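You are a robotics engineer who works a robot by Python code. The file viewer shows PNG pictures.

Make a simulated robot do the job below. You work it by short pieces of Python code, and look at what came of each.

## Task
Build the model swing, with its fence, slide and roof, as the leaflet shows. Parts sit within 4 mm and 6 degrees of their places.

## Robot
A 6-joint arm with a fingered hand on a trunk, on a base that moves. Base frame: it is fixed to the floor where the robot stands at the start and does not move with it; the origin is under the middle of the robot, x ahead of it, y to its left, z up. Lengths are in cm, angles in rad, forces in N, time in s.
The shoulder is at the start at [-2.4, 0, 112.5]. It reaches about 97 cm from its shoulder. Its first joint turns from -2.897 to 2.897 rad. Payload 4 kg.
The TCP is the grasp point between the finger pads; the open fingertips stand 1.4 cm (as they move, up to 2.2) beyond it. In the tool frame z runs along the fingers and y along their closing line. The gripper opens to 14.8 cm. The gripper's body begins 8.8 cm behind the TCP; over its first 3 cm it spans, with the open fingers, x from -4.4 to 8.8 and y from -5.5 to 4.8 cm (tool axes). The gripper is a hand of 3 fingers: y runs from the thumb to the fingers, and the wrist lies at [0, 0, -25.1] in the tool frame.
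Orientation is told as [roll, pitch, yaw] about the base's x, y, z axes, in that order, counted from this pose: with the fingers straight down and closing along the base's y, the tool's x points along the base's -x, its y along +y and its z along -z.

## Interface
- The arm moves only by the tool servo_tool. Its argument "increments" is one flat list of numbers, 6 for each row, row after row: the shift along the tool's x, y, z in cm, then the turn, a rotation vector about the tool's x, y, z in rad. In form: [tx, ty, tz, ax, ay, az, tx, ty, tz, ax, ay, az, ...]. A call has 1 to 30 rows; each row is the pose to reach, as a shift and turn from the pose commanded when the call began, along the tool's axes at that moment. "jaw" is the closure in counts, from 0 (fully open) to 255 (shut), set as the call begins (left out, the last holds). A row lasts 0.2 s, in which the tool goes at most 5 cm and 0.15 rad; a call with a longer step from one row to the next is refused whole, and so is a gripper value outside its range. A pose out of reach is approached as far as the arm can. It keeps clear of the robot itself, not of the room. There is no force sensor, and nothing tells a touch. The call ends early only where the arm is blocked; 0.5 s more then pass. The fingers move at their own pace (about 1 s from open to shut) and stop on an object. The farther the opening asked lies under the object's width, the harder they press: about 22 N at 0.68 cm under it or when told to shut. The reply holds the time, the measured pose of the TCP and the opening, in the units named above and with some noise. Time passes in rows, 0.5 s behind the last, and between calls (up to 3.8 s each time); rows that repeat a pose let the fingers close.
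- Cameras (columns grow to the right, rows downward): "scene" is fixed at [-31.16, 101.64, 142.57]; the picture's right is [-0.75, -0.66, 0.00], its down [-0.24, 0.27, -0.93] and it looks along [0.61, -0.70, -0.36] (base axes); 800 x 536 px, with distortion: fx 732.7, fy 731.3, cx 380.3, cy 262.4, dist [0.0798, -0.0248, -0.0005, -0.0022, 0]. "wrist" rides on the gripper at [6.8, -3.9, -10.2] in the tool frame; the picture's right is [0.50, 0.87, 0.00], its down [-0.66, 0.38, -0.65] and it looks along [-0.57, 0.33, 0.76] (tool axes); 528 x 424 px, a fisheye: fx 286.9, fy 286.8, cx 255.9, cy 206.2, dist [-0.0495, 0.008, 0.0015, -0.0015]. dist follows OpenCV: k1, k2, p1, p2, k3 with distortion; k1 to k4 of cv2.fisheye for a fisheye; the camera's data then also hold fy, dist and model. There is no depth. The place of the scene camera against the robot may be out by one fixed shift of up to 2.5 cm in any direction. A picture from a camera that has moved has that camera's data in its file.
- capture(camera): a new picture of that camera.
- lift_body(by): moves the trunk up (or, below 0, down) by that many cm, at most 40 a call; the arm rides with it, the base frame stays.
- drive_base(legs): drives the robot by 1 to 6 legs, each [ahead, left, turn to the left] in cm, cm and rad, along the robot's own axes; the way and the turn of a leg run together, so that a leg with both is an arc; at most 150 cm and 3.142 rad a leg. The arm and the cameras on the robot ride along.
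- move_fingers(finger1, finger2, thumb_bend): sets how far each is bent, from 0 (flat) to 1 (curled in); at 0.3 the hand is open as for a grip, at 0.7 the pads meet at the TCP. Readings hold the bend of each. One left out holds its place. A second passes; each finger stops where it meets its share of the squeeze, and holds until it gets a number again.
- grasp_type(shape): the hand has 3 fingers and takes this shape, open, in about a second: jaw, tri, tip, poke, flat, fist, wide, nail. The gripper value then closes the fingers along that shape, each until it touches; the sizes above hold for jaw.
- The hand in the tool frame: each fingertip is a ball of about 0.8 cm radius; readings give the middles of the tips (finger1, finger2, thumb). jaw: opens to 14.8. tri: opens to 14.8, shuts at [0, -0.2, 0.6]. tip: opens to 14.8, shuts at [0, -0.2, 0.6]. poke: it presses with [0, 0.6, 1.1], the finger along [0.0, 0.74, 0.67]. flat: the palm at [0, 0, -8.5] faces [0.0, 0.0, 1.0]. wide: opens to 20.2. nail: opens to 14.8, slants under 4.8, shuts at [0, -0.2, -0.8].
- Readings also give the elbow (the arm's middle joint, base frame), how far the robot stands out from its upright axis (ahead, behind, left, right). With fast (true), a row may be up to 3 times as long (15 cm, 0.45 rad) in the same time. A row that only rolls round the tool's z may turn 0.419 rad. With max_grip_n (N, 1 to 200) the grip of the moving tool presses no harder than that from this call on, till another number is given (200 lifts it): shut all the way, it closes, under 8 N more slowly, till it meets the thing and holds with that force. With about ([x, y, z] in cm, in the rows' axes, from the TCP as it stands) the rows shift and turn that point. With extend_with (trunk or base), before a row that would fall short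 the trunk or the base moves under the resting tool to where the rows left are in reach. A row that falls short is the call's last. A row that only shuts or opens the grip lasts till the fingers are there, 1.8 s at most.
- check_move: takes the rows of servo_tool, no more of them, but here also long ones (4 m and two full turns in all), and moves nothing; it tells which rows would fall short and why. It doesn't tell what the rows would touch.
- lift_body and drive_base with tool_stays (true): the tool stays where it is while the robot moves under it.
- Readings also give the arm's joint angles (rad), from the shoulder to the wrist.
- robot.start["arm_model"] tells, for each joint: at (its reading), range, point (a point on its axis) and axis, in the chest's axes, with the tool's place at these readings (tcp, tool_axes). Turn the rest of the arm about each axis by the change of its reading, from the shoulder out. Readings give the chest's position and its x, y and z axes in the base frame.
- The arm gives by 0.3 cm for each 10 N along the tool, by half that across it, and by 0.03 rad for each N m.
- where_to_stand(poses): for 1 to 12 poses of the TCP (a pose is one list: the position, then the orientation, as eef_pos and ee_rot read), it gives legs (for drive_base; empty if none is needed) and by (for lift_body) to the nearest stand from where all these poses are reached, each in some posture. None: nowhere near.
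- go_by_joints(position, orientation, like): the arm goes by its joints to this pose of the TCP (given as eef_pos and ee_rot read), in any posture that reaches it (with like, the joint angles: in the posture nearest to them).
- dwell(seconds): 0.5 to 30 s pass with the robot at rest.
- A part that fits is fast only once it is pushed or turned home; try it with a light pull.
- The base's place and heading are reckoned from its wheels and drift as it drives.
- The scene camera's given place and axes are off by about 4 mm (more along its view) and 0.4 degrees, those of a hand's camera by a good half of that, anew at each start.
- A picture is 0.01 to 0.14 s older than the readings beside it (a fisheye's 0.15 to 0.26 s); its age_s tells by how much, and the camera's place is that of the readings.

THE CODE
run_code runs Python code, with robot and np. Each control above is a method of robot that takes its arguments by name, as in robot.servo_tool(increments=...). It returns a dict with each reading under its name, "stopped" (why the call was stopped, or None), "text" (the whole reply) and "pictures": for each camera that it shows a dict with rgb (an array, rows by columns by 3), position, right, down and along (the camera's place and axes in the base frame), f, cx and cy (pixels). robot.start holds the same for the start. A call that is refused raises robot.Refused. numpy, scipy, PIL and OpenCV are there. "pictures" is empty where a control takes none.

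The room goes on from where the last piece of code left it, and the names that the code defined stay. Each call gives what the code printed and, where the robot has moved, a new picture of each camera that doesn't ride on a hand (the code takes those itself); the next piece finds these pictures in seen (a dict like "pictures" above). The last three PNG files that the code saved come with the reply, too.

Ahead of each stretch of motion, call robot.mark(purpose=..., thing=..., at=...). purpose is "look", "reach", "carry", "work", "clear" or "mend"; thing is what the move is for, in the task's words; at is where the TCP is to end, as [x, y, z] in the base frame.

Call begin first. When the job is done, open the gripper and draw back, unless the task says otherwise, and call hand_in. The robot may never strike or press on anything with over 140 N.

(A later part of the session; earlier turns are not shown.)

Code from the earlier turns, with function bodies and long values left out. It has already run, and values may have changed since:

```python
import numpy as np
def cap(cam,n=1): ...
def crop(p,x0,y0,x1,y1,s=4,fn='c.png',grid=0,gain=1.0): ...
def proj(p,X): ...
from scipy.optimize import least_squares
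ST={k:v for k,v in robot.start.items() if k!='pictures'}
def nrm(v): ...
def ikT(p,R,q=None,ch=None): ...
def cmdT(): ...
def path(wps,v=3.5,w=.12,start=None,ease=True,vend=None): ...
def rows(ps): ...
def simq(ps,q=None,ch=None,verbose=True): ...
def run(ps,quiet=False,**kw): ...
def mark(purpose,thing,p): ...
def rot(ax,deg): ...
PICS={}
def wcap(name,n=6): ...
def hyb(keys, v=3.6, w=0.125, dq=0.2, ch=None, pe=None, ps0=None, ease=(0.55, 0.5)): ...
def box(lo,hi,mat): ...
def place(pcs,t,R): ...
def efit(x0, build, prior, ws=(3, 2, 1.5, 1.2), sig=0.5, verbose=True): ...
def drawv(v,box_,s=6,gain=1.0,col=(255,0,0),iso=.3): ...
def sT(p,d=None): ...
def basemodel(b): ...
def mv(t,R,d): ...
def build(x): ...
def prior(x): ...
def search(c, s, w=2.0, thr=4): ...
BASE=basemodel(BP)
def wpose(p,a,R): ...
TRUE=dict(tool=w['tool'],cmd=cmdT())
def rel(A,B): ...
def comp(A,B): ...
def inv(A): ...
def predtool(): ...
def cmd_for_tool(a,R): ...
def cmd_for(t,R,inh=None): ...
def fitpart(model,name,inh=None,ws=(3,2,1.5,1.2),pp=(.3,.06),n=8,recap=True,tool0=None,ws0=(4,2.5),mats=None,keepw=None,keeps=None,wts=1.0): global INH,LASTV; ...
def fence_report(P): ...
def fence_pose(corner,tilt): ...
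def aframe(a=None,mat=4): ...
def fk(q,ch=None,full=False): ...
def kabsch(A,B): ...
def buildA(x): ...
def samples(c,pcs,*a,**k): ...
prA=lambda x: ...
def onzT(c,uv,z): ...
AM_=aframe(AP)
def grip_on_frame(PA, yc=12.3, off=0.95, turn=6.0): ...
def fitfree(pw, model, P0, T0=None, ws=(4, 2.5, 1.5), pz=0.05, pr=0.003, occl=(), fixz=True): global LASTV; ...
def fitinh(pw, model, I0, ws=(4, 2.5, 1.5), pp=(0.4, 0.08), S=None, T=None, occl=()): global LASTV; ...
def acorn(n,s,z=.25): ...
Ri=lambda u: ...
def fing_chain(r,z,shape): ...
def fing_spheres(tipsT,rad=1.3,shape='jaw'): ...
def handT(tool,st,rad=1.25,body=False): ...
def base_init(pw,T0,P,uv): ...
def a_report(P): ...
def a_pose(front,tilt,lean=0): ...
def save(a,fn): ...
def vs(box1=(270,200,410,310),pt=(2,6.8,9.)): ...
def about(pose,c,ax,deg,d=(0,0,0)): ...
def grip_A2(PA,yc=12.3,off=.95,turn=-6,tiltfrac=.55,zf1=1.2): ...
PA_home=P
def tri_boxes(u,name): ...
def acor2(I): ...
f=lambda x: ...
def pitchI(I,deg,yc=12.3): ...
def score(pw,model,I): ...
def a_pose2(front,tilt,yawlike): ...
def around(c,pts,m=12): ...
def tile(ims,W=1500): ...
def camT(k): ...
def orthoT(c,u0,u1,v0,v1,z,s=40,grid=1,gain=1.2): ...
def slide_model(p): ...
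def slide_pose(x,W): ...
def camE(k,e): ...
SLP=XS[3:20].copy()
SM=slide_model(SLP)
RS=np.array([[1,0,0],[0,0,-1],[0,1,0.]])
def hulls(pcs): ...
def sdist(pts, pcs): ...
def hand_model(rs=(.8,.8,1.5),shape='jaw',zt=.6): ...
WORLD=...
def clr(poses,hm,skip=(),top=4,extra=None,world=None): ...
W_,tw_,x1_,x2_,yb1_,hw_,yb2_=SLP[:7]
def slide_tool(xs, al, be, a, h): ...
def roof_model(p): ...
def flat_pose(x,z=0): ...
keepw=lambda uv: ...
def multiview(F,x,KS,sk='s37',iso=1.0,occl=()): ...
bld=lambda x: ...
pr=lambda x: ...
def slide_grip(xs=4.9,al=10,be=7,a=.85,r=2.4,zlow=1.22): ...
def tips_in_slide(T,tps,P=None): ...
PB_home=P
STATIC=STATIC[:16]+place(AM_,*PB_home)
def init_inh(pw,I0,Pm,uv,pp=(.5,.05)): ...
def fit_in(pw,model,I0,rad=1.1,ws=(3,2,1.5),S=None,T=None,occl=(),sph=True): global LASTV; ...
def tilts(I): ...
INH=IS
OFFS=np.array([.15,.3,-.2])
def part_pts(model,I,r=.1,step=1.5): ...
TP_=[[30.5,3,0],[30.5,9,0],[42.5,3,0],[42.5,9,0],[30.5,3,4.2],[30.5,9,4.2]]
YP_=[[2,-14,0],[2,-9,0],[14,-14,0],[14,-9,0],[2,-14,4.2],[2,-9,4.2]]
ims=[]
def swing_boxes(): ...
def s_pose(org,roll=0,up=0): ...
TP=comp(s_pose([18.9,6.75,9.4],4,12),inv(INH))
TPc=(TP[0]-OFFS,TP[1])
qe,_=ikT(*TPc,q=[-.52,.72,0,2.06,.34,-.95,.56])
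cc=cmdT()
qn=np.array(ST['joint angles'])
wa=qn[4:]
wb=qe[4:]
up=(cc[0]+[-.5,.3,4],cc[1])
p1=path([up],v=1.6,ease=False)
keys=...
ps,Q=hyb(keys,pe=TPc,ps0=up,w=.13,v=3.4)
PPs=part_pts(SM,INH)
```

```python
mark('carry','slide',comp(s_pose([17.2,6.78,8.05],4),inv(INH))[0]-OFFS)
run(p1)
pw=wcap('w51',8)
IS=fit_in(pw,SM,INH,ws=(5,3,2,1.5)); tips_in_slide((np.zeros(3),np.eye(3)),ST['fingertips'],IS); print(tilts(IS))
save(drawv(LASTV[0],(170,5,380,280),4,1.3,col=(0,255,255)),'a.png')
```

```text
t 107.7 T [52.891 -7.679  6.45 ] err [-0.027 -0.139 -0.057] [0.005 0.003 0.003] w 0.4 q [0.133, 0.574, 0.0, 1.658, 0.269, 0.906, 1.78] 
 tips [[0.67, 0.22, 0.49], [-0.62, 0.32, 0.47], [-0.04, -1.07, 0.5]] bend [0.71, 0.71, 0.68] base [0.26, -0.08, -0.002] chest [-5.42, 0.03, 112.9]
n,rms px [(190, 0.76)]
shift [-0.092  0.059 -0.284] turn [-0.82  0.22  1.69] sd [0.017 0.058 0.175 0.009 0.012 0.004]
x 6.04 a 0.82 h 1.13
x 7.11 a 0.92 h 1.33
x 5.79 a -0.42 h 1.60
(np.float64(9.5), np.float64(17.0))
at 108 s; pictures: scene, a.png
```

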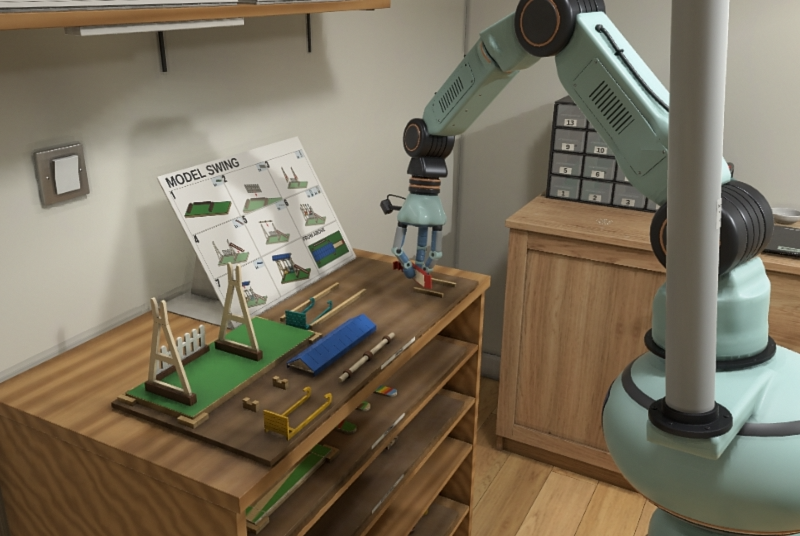

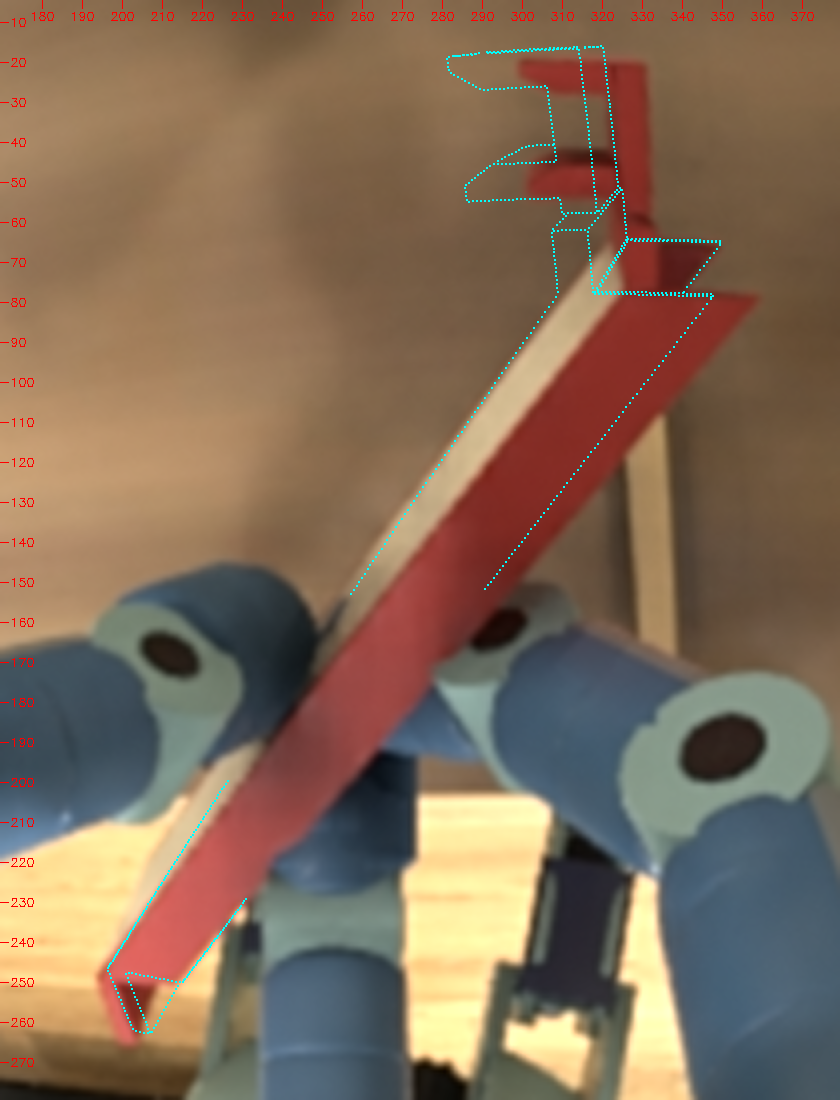

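```python
SPTS=[[x1_,yb1_+hw_,W_/2],[x1_,yb1_+hw_,-W_/2],[-.58,-.786,.78],[.58,-.786,.78],[x2_,yb2_,W_/2],[SLP[7],yb2_,W_/2]]
I0=init_inh(pw,INH,SPTS,np.array([[359,78.5],[350,65],[299,21],[301.5,51.5],[194,248],[199,265]]),pp=(.6,.3))
IS=fit_in(pw,SM,I0); tips_in_slide((np.zeros(3),np.eye(3)),ST['fingertips'],IS); print(tilts(IS))
save(drawv(LASTV[0],(170,5,380,280),4,1.3,col=(0,255,255)),'a.png')
for roll in (5,10,15,20):
    Tl=comp(s_pose([17.2,6.78,8.02+.78*np.sin(np.radians(roll))],roll),inv(IS)); print(roll,Tl[1][:,2].round(2),clr(Tl,hand_model((.8,.8,1.1)),skip=('slide',),top=3),clr(Tl,hand_model((2.2,2.2,2.2)),skip=('slide',),top=2))
```

```text
init [ 0.098  0.571  0.414  0.112 -0.089  0.084] [ 0.6 -0.9  0.3 -0.1 -0.2  0.5 -0.4  0.6 -0.6  0.7  0.2 -0.8]
n,rms px [(476, 0.32)]
shift [ 0.008  0.032 -0.   ] turn [ 0.2  -0.18  0.22] sd [0.005 0.015 0.044 0.003 0.004 0.001]
x 6.03 a 0.76 h 1.48
x 7.14 a 0.91 h 1.56
x 5.85 a -0.49 h 1.72
(np.float64(3.9), np.float64(9.3))
5 [-0.04  0.97 -0.25] [(0.46, 'base', 'th.0', 0), (0.68, 'roof', 'th.b', 0), (1.63, 'mat', 'th.0', 0)] [(-0.11, 'base', 'th.0', 0), (0.68, 'roof', 'th.b', 0)]
10 [-0.04  0.94 -0.34] [(1.04, 'base', 'th.0', 0), (1.79, 'roof', 'th.b', 0), (2.21, 'mat', 'th.0', 0)] [(0.51, 'base', 'th.0', 0), (1.48, 'roof', 'th.0', 0)]
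15 [-0.04  0.91 -0.42] [(1.66, 'base', 'th.0', 0), (2.4, 'roof', 'th.0', 0), (2.83, 'mat', 'th.0', 0)] [(1.18, 'base', 'th.1', 0), (1.72, 'roof', 'th.0', 0)]
20 [-0.04  0.87 -0.5 ] [(2.21, 'base', 'th.1', 0), (2.77, 'roof', 'th.0', 0), (3.38, 'mat', 'th.1', 0)] [(1.66, 'base', 'th.1', 0), (2.11, 'roof', 'th.0', 0)]
at 108 s; pictures: a.png
```

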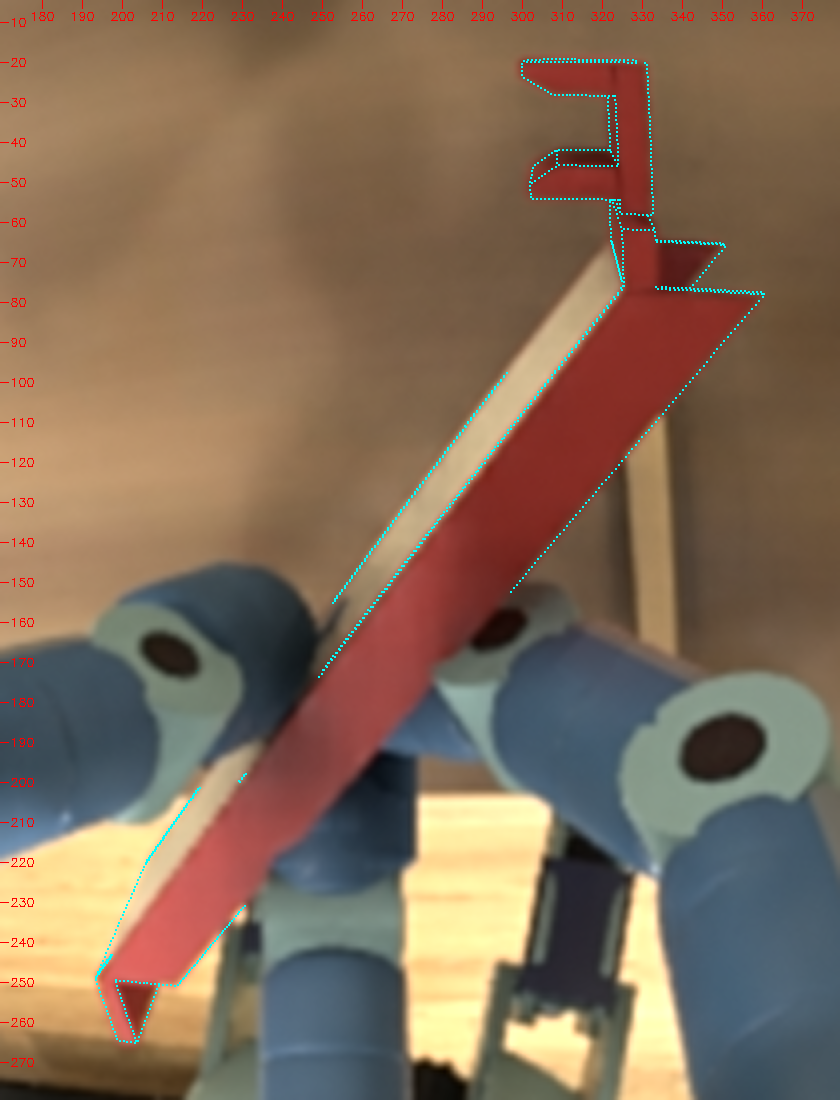

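```python
INH=IS; PPs=part_pts(SM,INH)
TP=comp(s_pose([19.6,6.65,9.7],9,12),inv(INH)); TPc=(TP[0]-OFFS,TP[1]); qe,_=ikT(*TPc,q=[-.52,.72,0,2.06,.34,-.95,.56]); print(qe,TPc[0])
cc=cmdT(); qn=np.array(ST['joint angles']); wa=qn[4:]; wb=qe[4:]
keys=[(cc[0],wa),(np.array([49,-6,11.5]),wa*.85+wb*.15),(np.array([38,-1,14]),wa*.45+wb*.55),(np.array([29.5,4,11.5]),wa*.08+wb*.92),(TPc[0],wb)]
ps,Q=hyb(keys,pe=TPc,w=.125,v=3.2); print(len(ps)); simq(ps)
cl=clr([(p+OFFS,R) for p,R in ps],hand_model((.8,.8,1.1)),skip=('slide',),extra=PPs,top=4); print(cl)
assert cl[0][0]>.9
run(ps)
pw=wcap('w52',8); PICS['s52']=cap('scene',8)
T0=(cmdT()[0]+OFFS,cmdT()[1])
save(drawv(dict(cam=wpose(pw,*T0),pcs=BASE+STATIC+place(SM,*comp(T0,INH)),sph=handT(T0,pw['st'],1.2)),(0,0,528,424),2,col=(0,255,255)),'a.png')
```

```text
[-0.552  0.72   0.     2.074  0.434 -1.053  0.245] [26.382  5.092  8.392]
20
n 20 maxerr 0.00 maxstep [0.041 0.095 0.    0.071 0.022 0.112 0.097] end [-0.552  0.72   0.     2.074  0.434 -1.053  0.245] min|j6| 0.02
[(1.24, 'frB', 'part', 19), (1.51, 'teal', 'part', 19), (3.44, 'base', 'th.0', 19), (4.07, 'roof', 'th.0', 19)]
t 112.1 T [26.349  5.069  8.58 ] err [-0.032 -0.023  0.188] [-0.001  0.002 -0.005] w 0.38 q [-0.552, 0.716, 0.0, 2.075, 0.438, -1.051, 0.246] 
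 tips [[0.55, 0.28, 0.49], [-0.62, 0.32, 0.47], [-0.04, -1.07, 0.5]] bend [0.71, 0.71, 0.68] base [0.26, -0.08, -0.002] chest [-5.41, 0.05, 112.9]
at 112 s; pictures: scene, a.png
```

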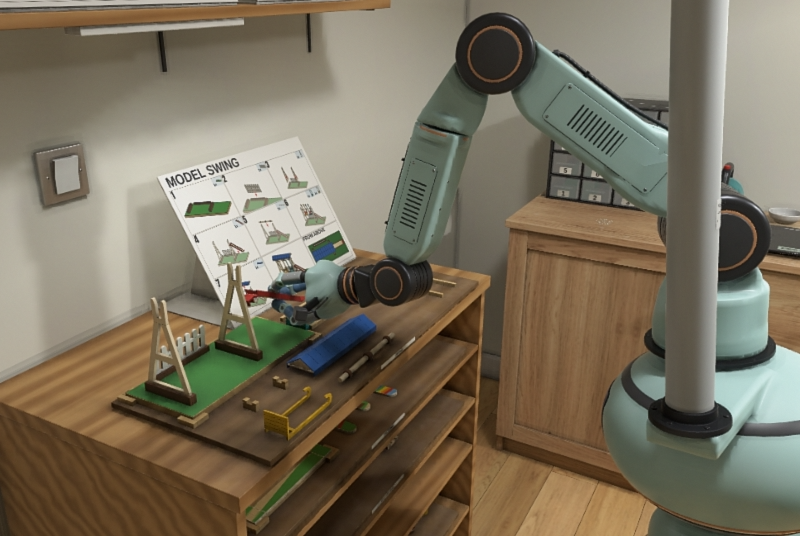

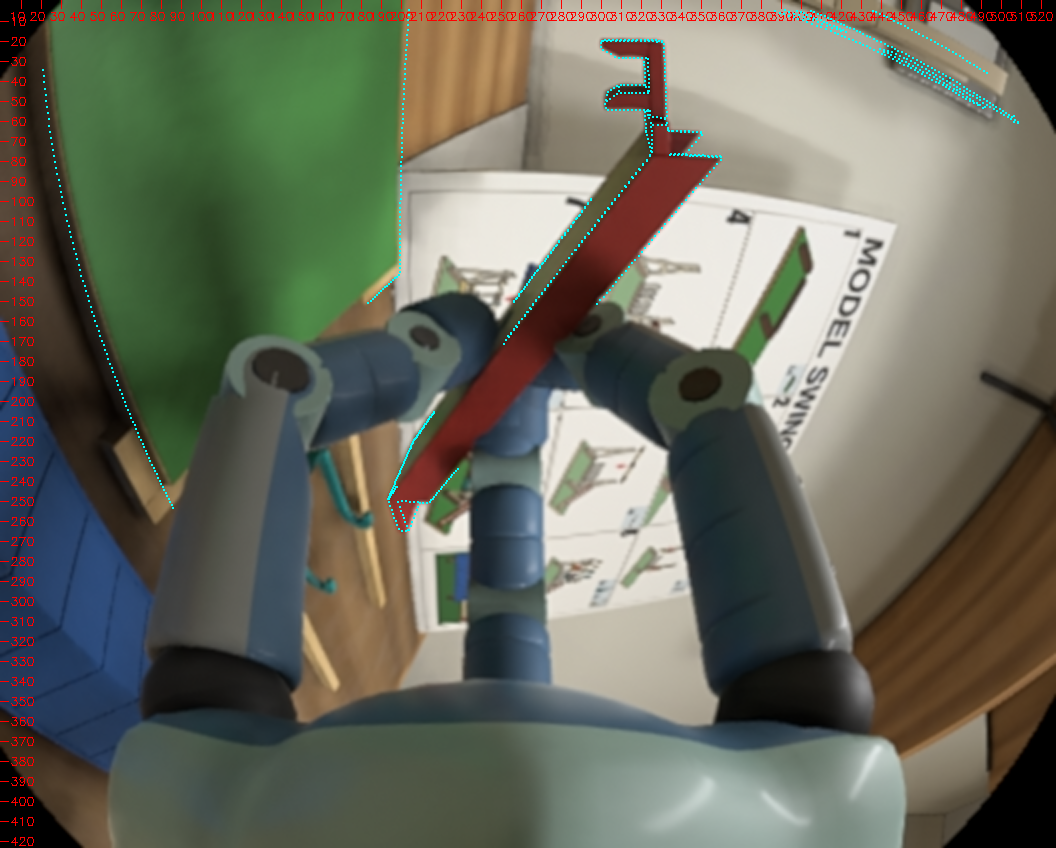

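```python
save(crop(pw,370,0,528,80,7,None,10,1.1),'b.png')
for f in (AM_[4],AM_[6]): print(proj(wpose(pw,*T0),f['V']@PB_home[1].T+PB_home[0]).round(0).tolist())
STATIC_=STATIC; STATIC=STATIC_+WORLD['roof']
P=fitpart(SM,'52',tool0=T0,recap=False,ws=(3,2,1.5,1.2),ws0=(8,5,3),pp=(.03,.004))
def s_report(P):
    print('hook',P[0].round(2),'toe',(P[0]+P[1]@[11.8,-6.9,0]).round(2),'roll %.1f up %.1f yaw %.1f'%(np.degrees(np.arcsin(P[1][2,2])),np.degrees(np.arcsin(P[1][2,0])),np.degrees(np.arcsin(P[1][1,0]))))
s_report(P); print(TRUE['tool'][0]-TRUE['cmd'][0])
save(drawv(LASTV[0],(0,0,528,424),2,col=(0,255,255)),'a.png'); save(drawv(LASTV[1],(210,255,330,365),8,col=(0,255,255)),'c.png')
```

```text
[[441.0, 13.0], [436.0, 13.0], [484.0, 39.0], [492.0, 43.0], [494.0, 44.0], [483.0, 36.0], [438.0, 24.0], [433.0, 23.0], [481.0, 48.0], [489.0, 53.0], [492.0, 54.0], [480.0, 46.0]]
[[447.0, 13.0], [454.0, 14.0], [509.0, 47.0], [514.0, 51.0], [511.0, 50.0], [491.0, 38.0], [445.0, 25.0], [451.0, 26.0], [506.0, 58.0], [510.0, 62.0], [507.0, 61.0], [488.0, 49.0]]
n,rms px [(793, 0.29), (44, 0.45)]
tool vs pred [ 0.245 -0.149  0.268 -0.005  0.001 -0.008] slip [-0.006  0.006 -0.003] [-0.19  0.12  0.07]
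hook [19.85  6.57  9.97] toe [32.79  5.37  5.72] roll 9.3 up 11.8 yaw -0.3
[0.395 0.151 0.068]
at 112 s; pictures: b.png, a.png, c.png
```

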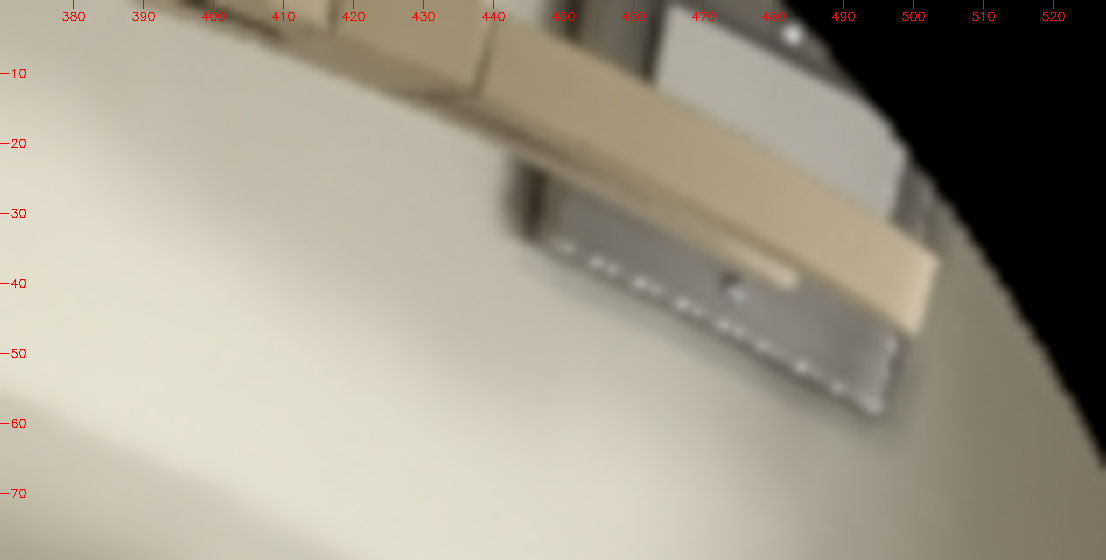

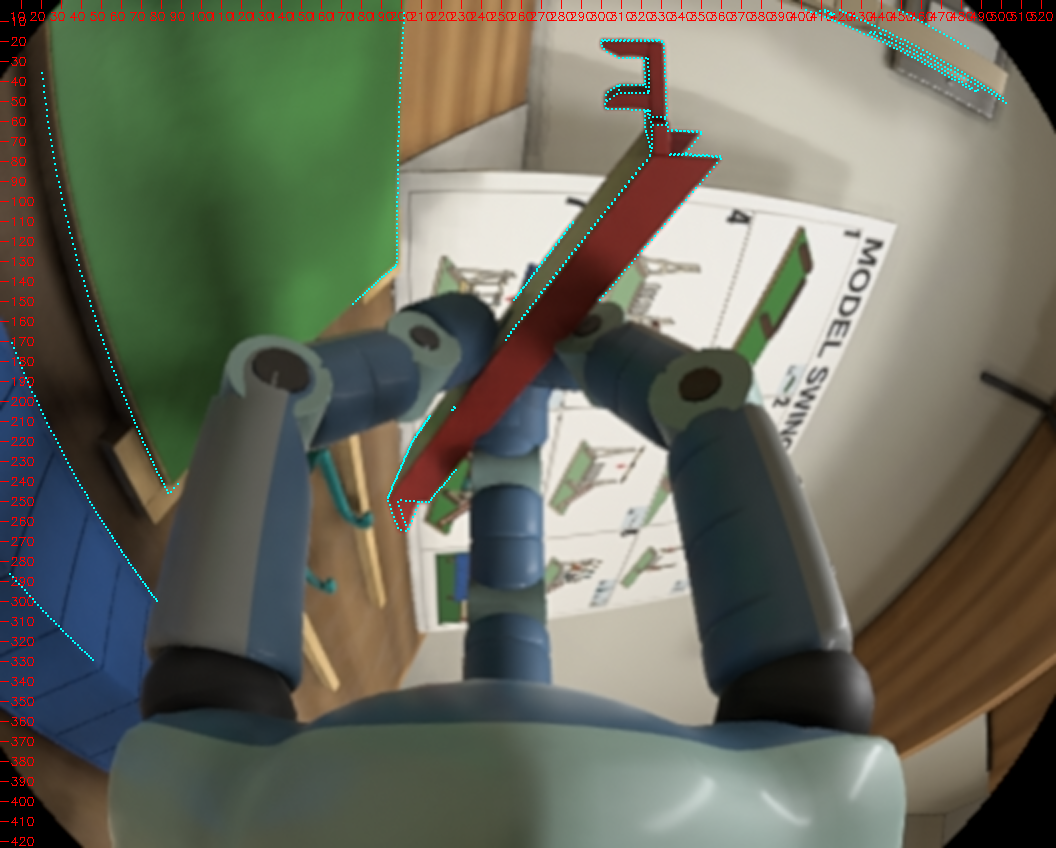

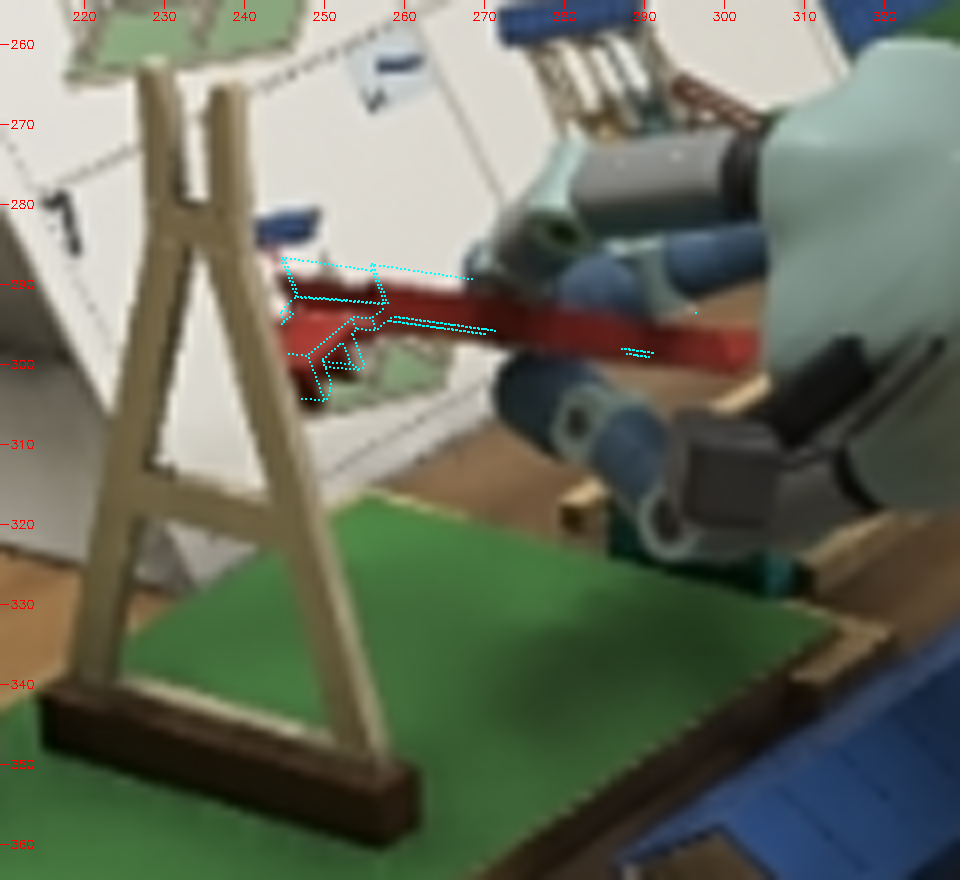

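```python
def leaned(P,deg):
    c=P[0]+[0,0,.7]; R=rot([0,1,0],deg); return c+R@(P[0]-c),R@P[1]
def jointfit(name,model,T0,I0,ws=(3,2,1.5,1.2),pp=(.03,.004),pt=(.25,.006),extra=(),pts=None,wts=1.5,rad=1.1,pl=.4,recap=False,n=8,wext=None):
    global LASTV,INH
    if recap: wcap('w'+name,n); PICS['s'+name]=cap('scene',n)
    pw,ps_=PICS['w'+name],PICS['s'+name]; st=pw['st']; sc_=sT(ps_)
    def geo(x):
        T=mv(*T0,x[:6]); P=mv(*comp(T,I0),x[6:12]); return T,P,leaned(PA_home,x[12]),leaned(PB_home,x[13])
    def bld(x):
        T,P,A,B=geo(x); F=place(model,*P) if model else []; fr=place(AM_,*A)+place(AM_,*B); S=BASE+STATIC_[:9]+list(extra)
        sc=dict(sc_); sc['cx']=sc_['cx']+x[14]; sc['cy']=sc_['cy']+x[15]
        return [dict(cam=wpose(pw,*T),pcs=S+fr+F,sph=handT(T,st,rad),iso=1.3,keep=keepw),dict(cam=sc,pcs=F+fr,occl=S,sph=handT(T,st,rad,body=True),iso=1.1,ws=.7,wt=wts)]
    def pr(x):
        r=[x[:3]/pt[0],x[3:6]/pt[1],x[6:9]/pp[0],x[9:12]/pp[1],x[12:14]/pl,x[14:16]/.3]
        if pts is not None: r.append(pts(*geo(x),wpose(pw,*geo(x)[0]),sc_))
        return np.concatenate(r)
    x=np.zeros(16)
    if pts is not None: x=least_squares(pr,x).x; print('pts',x[:6].round(3),pts(*geo(x),wpose(pw,*geo(x)[0]),sc_).round(1))
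    x,sd=efit(x,bld,pr,ws=ws); T,P,A,B=geo(x); TRUE['tool']=T; TRUE['cmd']=cmdT(); LASTV=bld(x)
    if model: INH=rel(T,P)
    print('tool',x[:6].round(3),'slip',x[6:9].round(3),np.degrees(x[9:12]).round(2),'lean',x[12:14].round(2),'scene',x[14:].round(2),'off',(T[0]-cmdT()[0]).round(2))
    return P,A,B
def pts(T,P,A,B,cw,cs):
    X=np.array([[-1.1,15.45,-.25],[-1.1,15.45,.25],[.95,15.54,.25],[-1.21,12.74,.25]])@B[1].T+B[0]
    Y=np.array([[x1_,yb1_+hw_,W_/2],[x1_,yb1_+hw_,-W_/2],[-.6,-.78,.78]])@P[1].T+P[0]
    return np.r_[(proj(cw,X)-[[503.5,36.5],[500.5,47.5],[483,41],[438,13]]).ravel()/1.5,(proj(cs,Y)-[[256,289],[245,288.5],[249.5,305]]).ravel()/.7]
P,A,B=jointfit('52',SM,TRUE['tool'],INH,extra=WORLD['roof'],pts=pts); s_report(P)
save(drawv(LASTV[0],(0,0,528,424),2,col=(0,255,255)),'a.png'); save(drawv(LASTV[1],(210,255,330,365),8,col=(0,255,255)),'c.png'); save(drawv(LASTV[0],(370,0,528,80),7,col=(0,255,255)),'b.png')
```

```text
pts [-0.189 -0.218  0.053  0.     0.007  0.001] [ 0.1 -0.   0.2  0.2 -0.5  0.3  1.5  1.1  0.6 -1.7 -0.2 -2.3  1.4 -0.5]
n,rms px [(709, 0.3), (262, 0.65)]
tool [-0.014 -0.306 -0.043  0.015  0.004  0.001] slip [ 0.002  0.025 -0.002] [-0.11 -0.01 -0.07] lean [ 0.05 -0.15] scene [0.01 0.45] off [ 0.38 -0.15  0.03]
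hook [19.84  6.25  9.97] toe [32.76  5.11  5.66] roll 8.5 up 11.6 yaw -0.4
at 112 s; pictures: a.png, c.png, b.png
```

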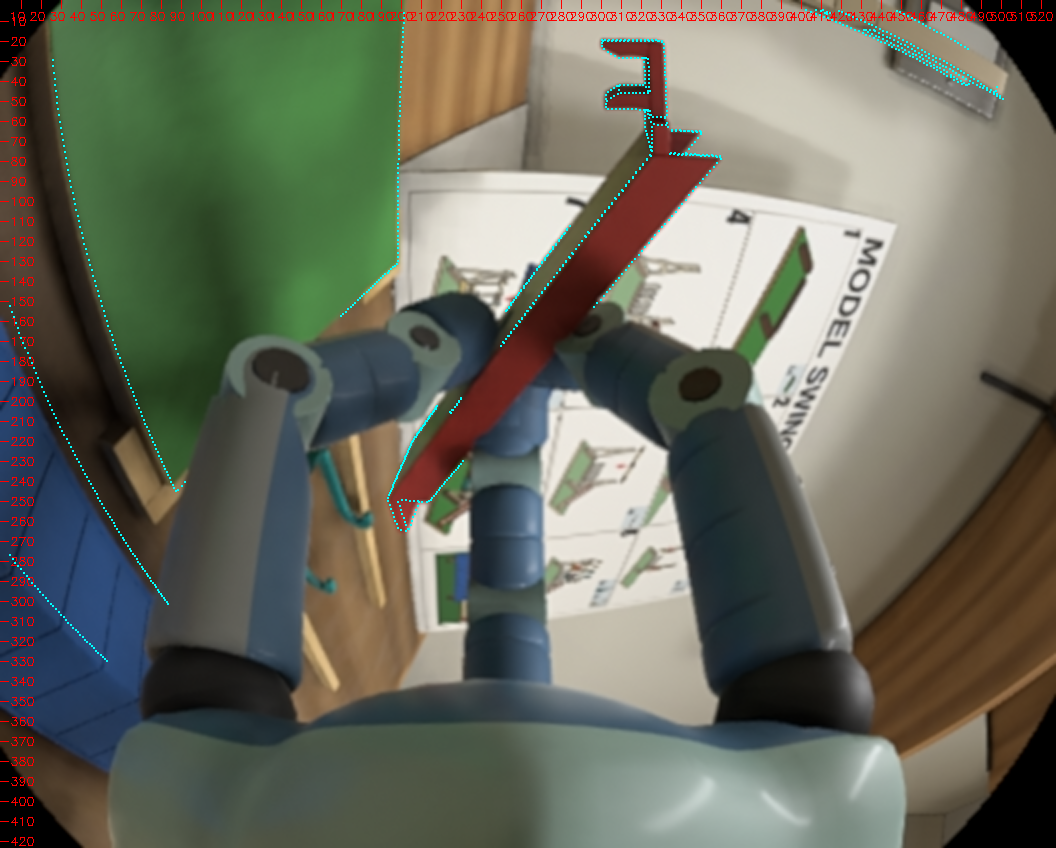

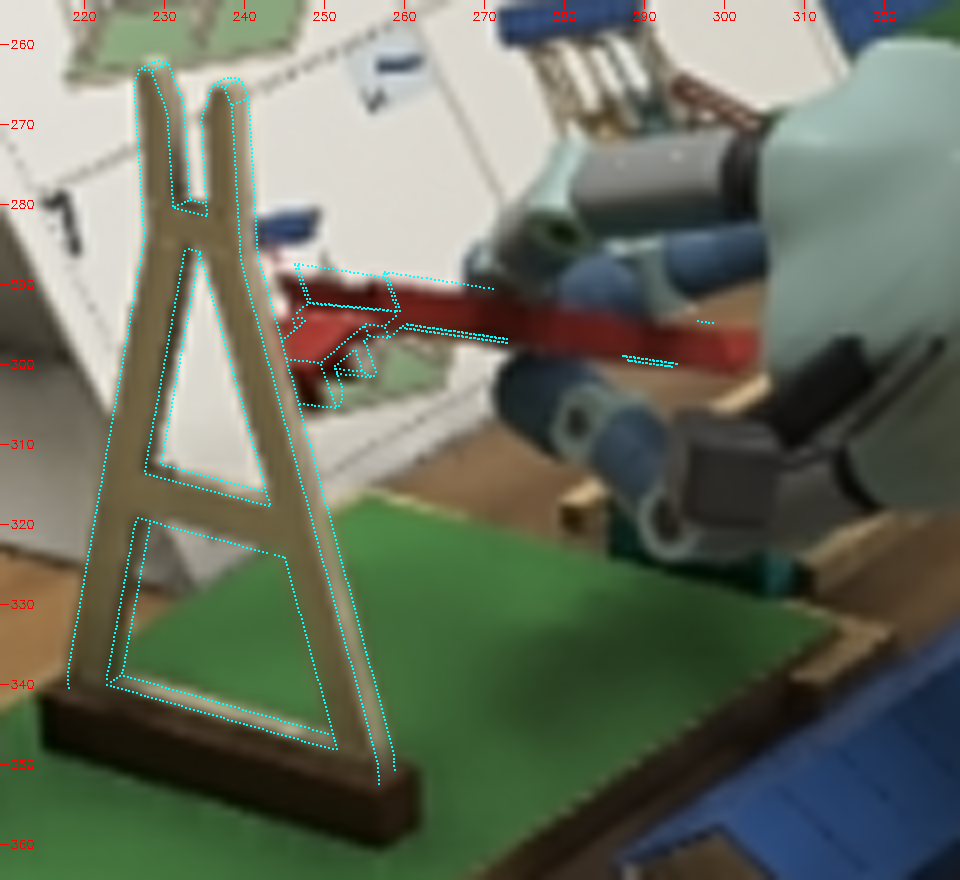

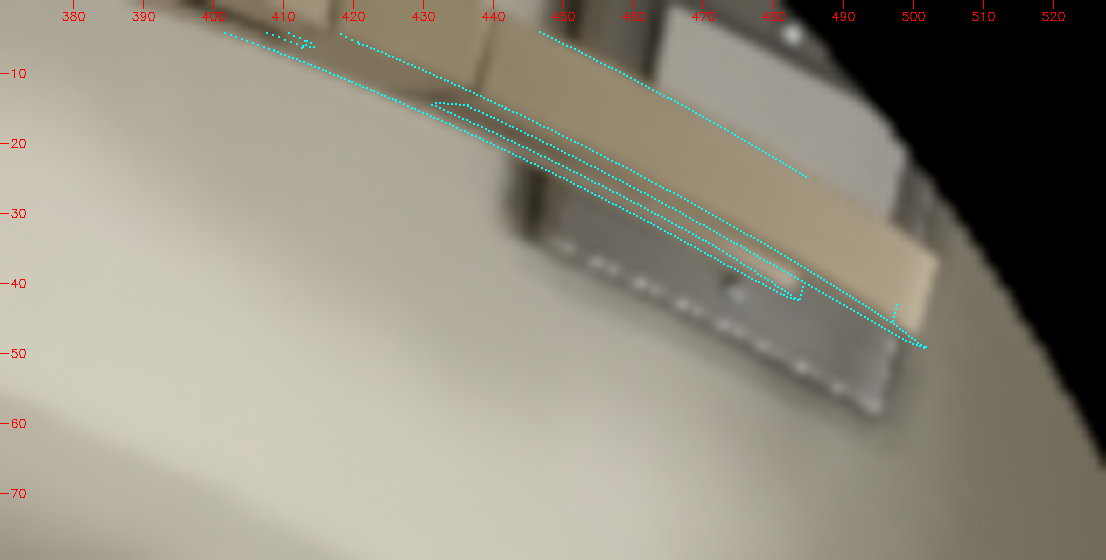

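```python
HF=nrm([11.1,0,-6.9])
def s_pose(org,rho=0,up=0,roll=0): return np.array(org,float),rot([0,1,0],-up)@rot([1,0,0],-roll)@rot(HF,-rho)@RS
for rho,roll,up in [(0,0,0),(8,1,0),(10,1.5,0),(12,1,0),(14,0,0)]:
    Pp=s_pose([17.2,6.85,8.15],rho,up,roll); s_report(Pp)
    Tl=comp(Pp,inv(INH)); print(rho,roll,Tl[1][:,2].round(2),clr(Tl,hand_model((.8,.8,1.1)),skip=('slide',),top=3),clr(Tl,hand_model((2.4,2.4,1.5)),skip=('slide',),top=3))
# passage through the frame's opening
for rho,z,up in [(4,9.1,12),(4,9.25,12),(8,9.2,12),(8,9.3,12),(11,9.3,12)]:
    ds=[]
    for u in np.arange(18.6,17.2,-.1):
        Pp=s_pose([u,6.78,z],rho,up); q=part_pts(SM[4:],Pp,0,.2)[:,:3]; ds.append([sdist(q,[p]).min() for p in (WORLD['frB'][2],WORLD['frB'][3],WORLD['frB'][5])])
    print(rho,z,np.min(ds,0).round(2))
```

```text
hook [17.2   6.85  8.15] toe [29.    6.85  1.25] roll 0.0 up 0.0 yaw 0.0
0 0 [-0.04  0.99 -0.16] [(-0.38, 'roof', 'th.b', 0), (0.03, 'base', 'th.0', 0), (1.2, 'mat', 'th.0', 0)] [(-0.38, 'roof', 'th.b', 0), (-0.2, 'base', 'th.0', 0), (0.96, 'mat', 'th.0', 0)]
hook [17.2   6.85  8.15] toe [29.    6.78  1.25] roll 7.8 up -0.3 yaw 4.2
8 1 [-0.11  0.95 -0.3 ] [(0.76, 'base', 'th.0', 0), (1.17, 'roof', 'th.b', 0), (1.93, 'mat', 'th.0', 0)] [(0.54, 'base', 'th.0', 0), (1.17, 'roof', 'th.b', 0), (1.7, 'teal', 'f2.0', 0)]
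hook [17.2   6.85  8.15] toe [29.    6.73  1.25] roll 10.0 up -0.5 yaw 5.2
10 1.5 [-0.13  0.93 -0.33] [(0.98, 'base', 'th.0', 0), (1.61, 'roof', 'th.b', 0), (2.14, 'mat', 'th.0', 0)] [(0.77, 'base', 'th.0', 0), (1.61, 'roof', 'th.b', 0), (1.77, 'teal', 'f2.0', 0)]
hook [17.2   6.85  8.15] toe [29.    6.81  1.24] roll 11.2 up -0.7 yaw 6.3
12 1 [-0.15  0.92 -0.35] [(1.09, 'base', 'th.0', 0), (1.84, 'roof', 'th.b', 0), (2.26, 'mat', 'th.0', 0)] [(0.89, 'base', 'th.0', 0), (1.79, 'teal', 'f2.0', 0), (1.84, 'roof', 'th.b', 0)]
hook [17.2   6.85  8.15] toe [28.99  6.94  1.24] roll 11.9 up -0.8 yaw 7.3
14 0 [-0.17  0.92 -0.36] [(1.16, 'base', 'th.0', 0), (1.93, 'roof', 'body', 0), (2.33, 'mat', 'th.0', 0)] [(0.96, 'base', 'th.0', 0), (1.79, 'teal', 'f2.0', 0), (1.93, 'roof', 'body', 0)]
4 9.1 [0.09 0.37 0.41]
4 9.25 [0.24 0.33 0.37]
8 9.2 [0.14 0.34 0.38]
8 9.3 [0.24 0.31 0.36]
11 9.3 [0.21 0.3  0.35]
at 112 s; pictures: none, as the robot has not moved
```

```python
Pn=comp(TRUE['tool'],INH); d=np.array([19.85,6.58,9.88])-Pn[0]; TRUE['tool']=(TRUE['tool'][0]+d,rot([1,0,0],-.5)@TRUE['tool'][1]); s_report(comp(TRUE['tool'],INH))
tg=cmd_for(*s_pose([18.5,6.75,9.38],6,11,0)); ps=path([tg],v=.8,w=.05); print(len(ps)); run(ps)
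pw=wcap('w53',8); PICS['s53']=cap('scene',8); T0=predtool(); Pp=comp(T0,INH)
save(drawv(dict(cam=wpose(pw,*T0),pcs=BASE+STATIC+place(SM,*Pp),sph=handT(T0,pw['st'],1.2)),(130,0,528,130),3,col=(0,255,255)),'a.png'); save(crop(pw,130,0,528,130,3,None,20),'b.png')
save(drawv(dict(cam=sT(PICS['s53']),pcs=STATIC+place(SM,*Pp),sph=handT(T0,pw['st'],1.1,True)),(210,270,310,340),10,col=(0,255,255)),'c.png')
```

```text
hook [19.85  6.59  9.87] toe [32.77  5.42  5.57] roll 9.0 up 11.6 yaw -0.3
4
t 113.4 T [24.981  5.867  7.85 ] err [-0.102  0.01   0.111] [-0.     0.001  0.005] w 0.38 q [-0.534, 0.771, 0.0, 2.053, 0.311, -1.122, 0.302] 
 tips [[0.55, 0.28, 0.49], [-0.62, 0.32, 0.47], [-0.04, -1.07, 0.5]] bend [0.71, 0.71, 0.68] base [0.26, -0.08, -0.002] chest [-5.42, 0.03, 112.9]
at 113 s; pictures: scene, a.png, b.png, c.png
```

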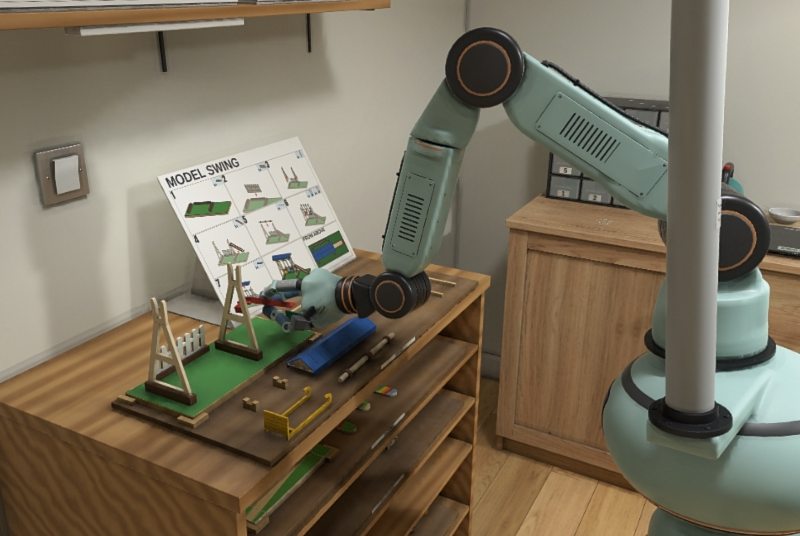

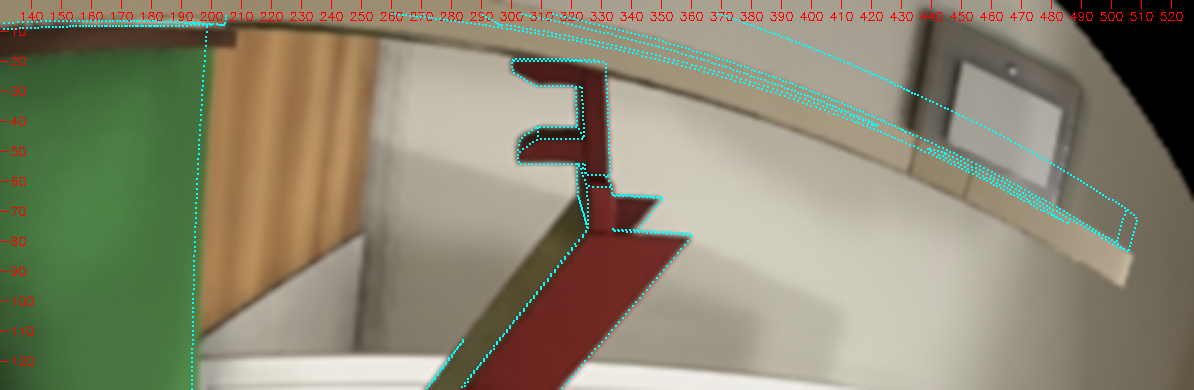

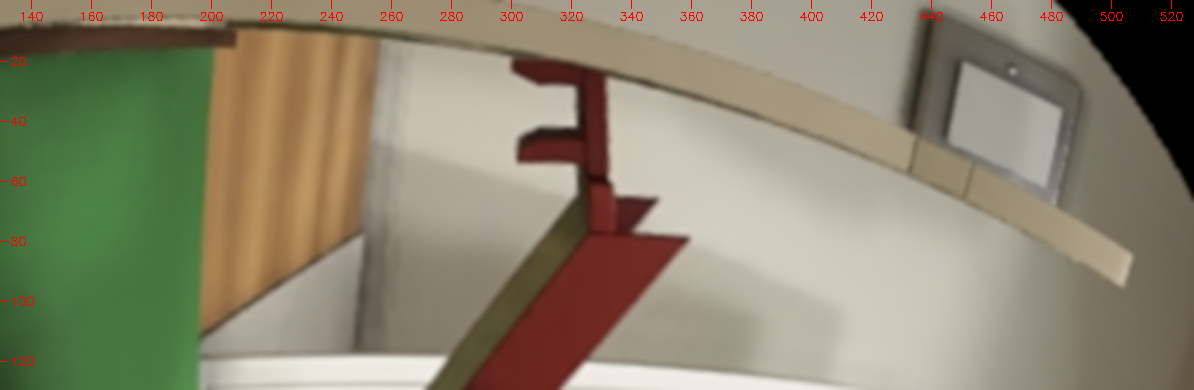

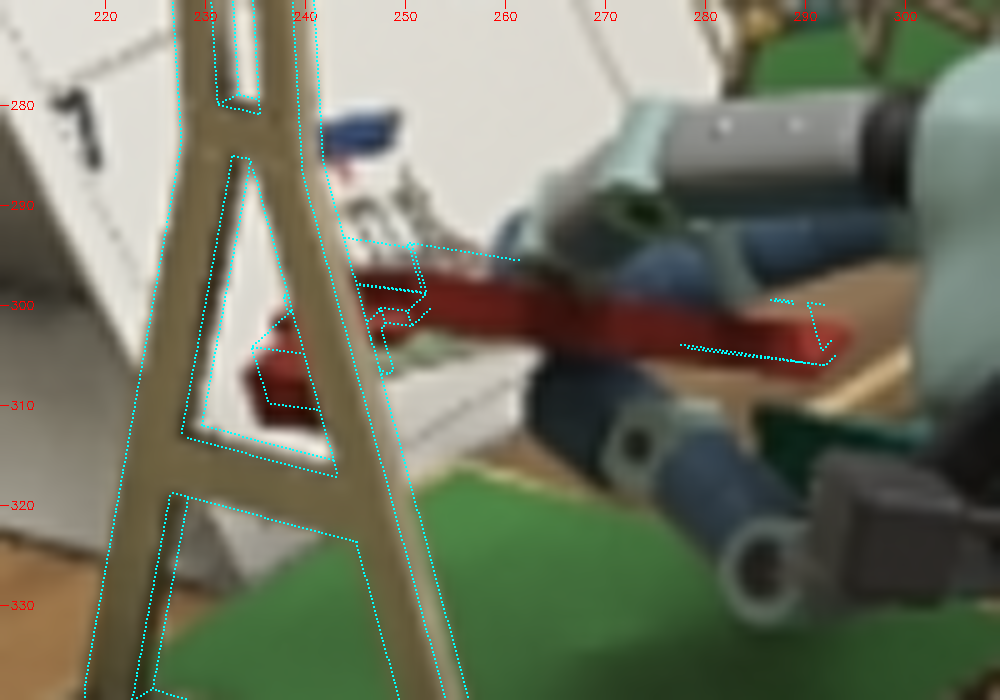

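```python
def pts(T,P,A,B,cw,cs):
    X=np.array([[-1.1,15.45,-.25],[-1.1,15.45,.25],[-1.21,12.74,.25],[-1.21,11.92,.25]])@B[1].T+B[0]
    return (proj(cw,X)-[[507.5,85],[504.5,95.5],[451.5,66],[433,58]]).ravel()/1.5
T0=(T0[0]+[-.35,-.1,-.1],T0[1])
P,A,B=jointfit('53',SM,T0,INH,extra=WORLD['roof'],pts=pts,pp=(.1,.006),wts=2); s_report(P); print(B[0]+B[1]@[0,6.77,0])
save(drawv(LASTV[0],(0,0,528,330),2,col=(0,255,255)),'a.png'); save(drawv(LASTV[1],(210,270,310,340),10,col=(0,255,255)),'c.png'); save(drawv(LASTV[0],(130,0,528,130),3,col=(0,255,255)),'b.png')
```

```text
pts [-0.125  0.092 -0.051 -0.001 -0.001 -0.   ] [-0.  -0.3 -0.4  0.   0.4  0.4 -0.1 -0.3]
n,rms px [(827, 0.31), (320, 0.57)]
tool [-0.14   0.208 -0.076 -0.006 -0.002  0.003] slip [-0.005 -0.041 -0.001] [ 0.09 -0.02  0.14] lean [0.03 0.01] scene [-0.04 -0.01] off [-0.1   0.28 -0.24]
hook [18.    6.8   9.19] toe [30.91  6.9   4.69] roll 5.9 up 10.9 yaw 3.5
[17.197  6.777  8.031]
at 113 s; pictures: a.png, c.png, b.png
```

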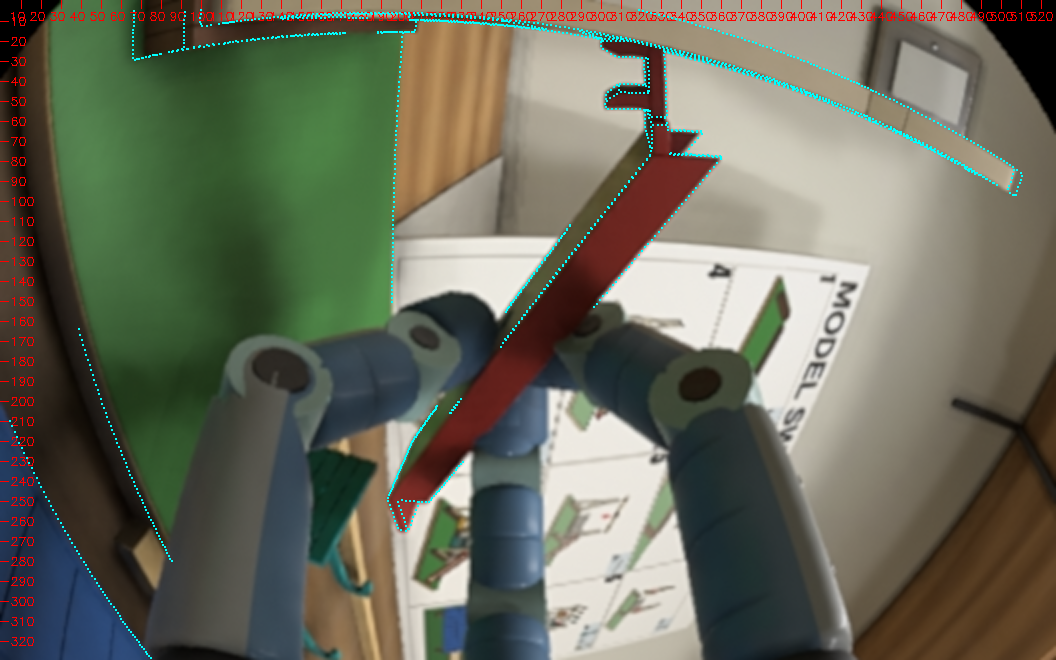

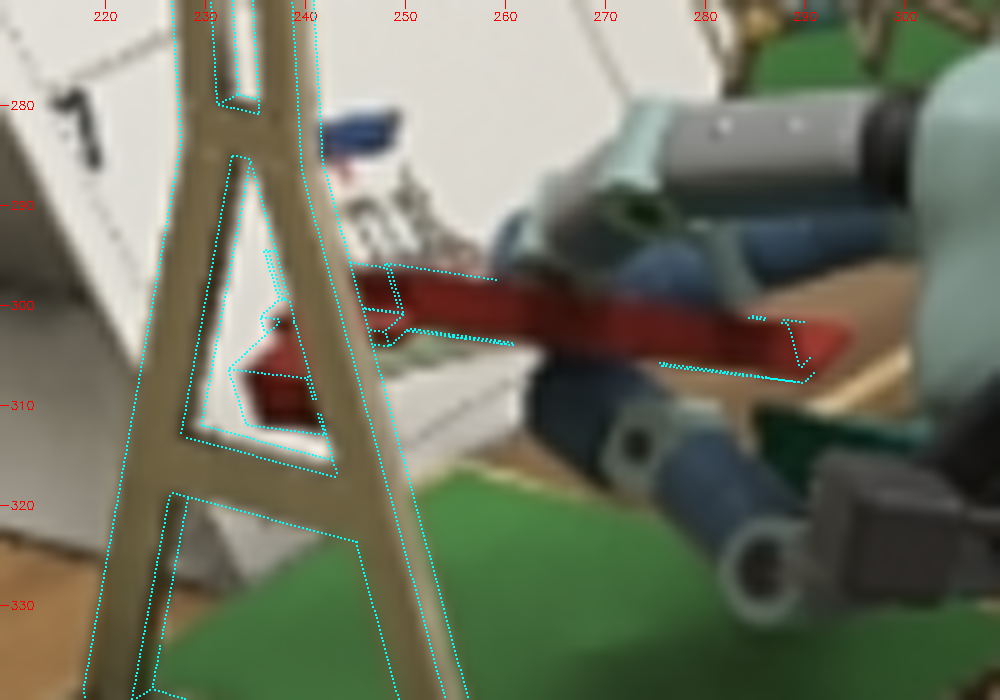

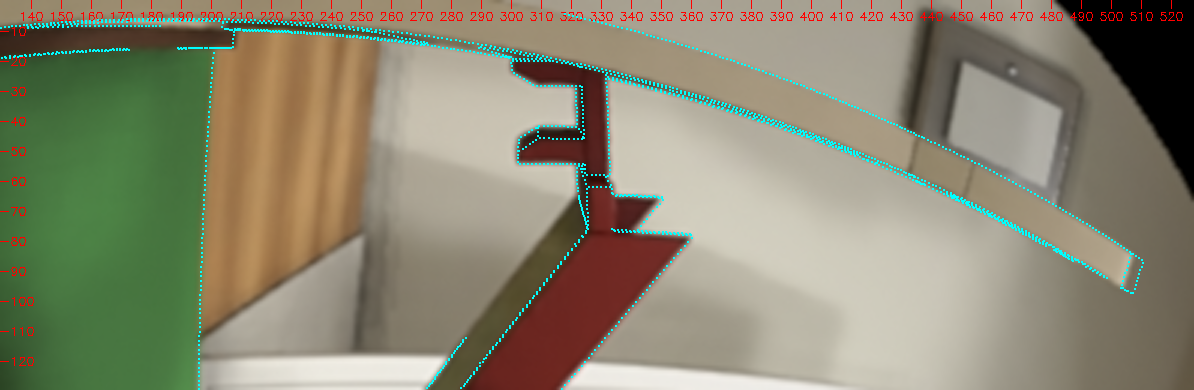

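```python
d=np.array([18.03,6.63,9.21])-P[0]; TRUE['tool']=(TRUE['tool'][0]+d,TRUE['tool'][1])
wp=[cmd_for(*s_pose(o,r,u,ro)) for o,r,u,ro in [([17.8,6.76,9.28],6,11,0),([17.35,6.78,9.28],6.3,10,0),([17.24,6.78,9.22],7,6,.5),([17.22,6.78,9.1],8,1.5,1)]]
ps=path(wp,v=.5,w=.04); print(len(ps)); run(ps)
T0=predtool()
P,A,B=jointfit('54',SM,T0,INH,extra=WORLD['roof'],pp=(.1,.006),wts=2,recap=True,ws=(5,3,2,1.5,1.2)); s_report(P); print(B[0]+B[1]@[0,6.77,0])
save(drawv(LASTV[0],(0,0,528,330),2,col=(0,255,255)),'a.png'); save(drawv(LASTV[1],(210,270,310,340),10,col=(0,255,255)),'c.png'); save(np.vstack([drawv(LASTV[0],(240,0,400,100),6,col=(0,255,255)),crop(PICS['w54'],240,0,400,100,6,None,0,1.2)]),'b.png')
```

```text
7
t 115.2 T [23.842  5.936  6.58 ] err [-0.059 -0.018  0.06 ] [ 0.    -0.    -0.001] w 0.38 q [-0.527, 0.789, 0.0, 2.033, 0.253, -1.086, 0.489] 
 tips [[0.55, 0.28, 0.49], [-0.62, 0.32, 0.47], [-0.04, -1.07, 0.5]] bend [0.71, 0.71, 0.68] base [0.26, -0.08, -0.002] chest [-5.42, 0.03, 112.9]
n,rms px [(1084, 0.37), (279, 0.53)]
tool [ 0.081  0.226 -0.066 -0.004 -0.004  0.005] slip [-0.001 -0.018 -0.005] [-0.22  0.   -0.09] lean [ 0.03 -0.01] scene [-0.03 -0.02] off [ 0.01  0.33 -0.29]
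hook [17.29  6.96  9.  ] toe [29.29  6.89  2.45] roll 8.4 up 1.4 yaw 4.5
[17.195  6.777  8.031]
at 115 s; pictures: scene, a.png, c.png, b.png
```

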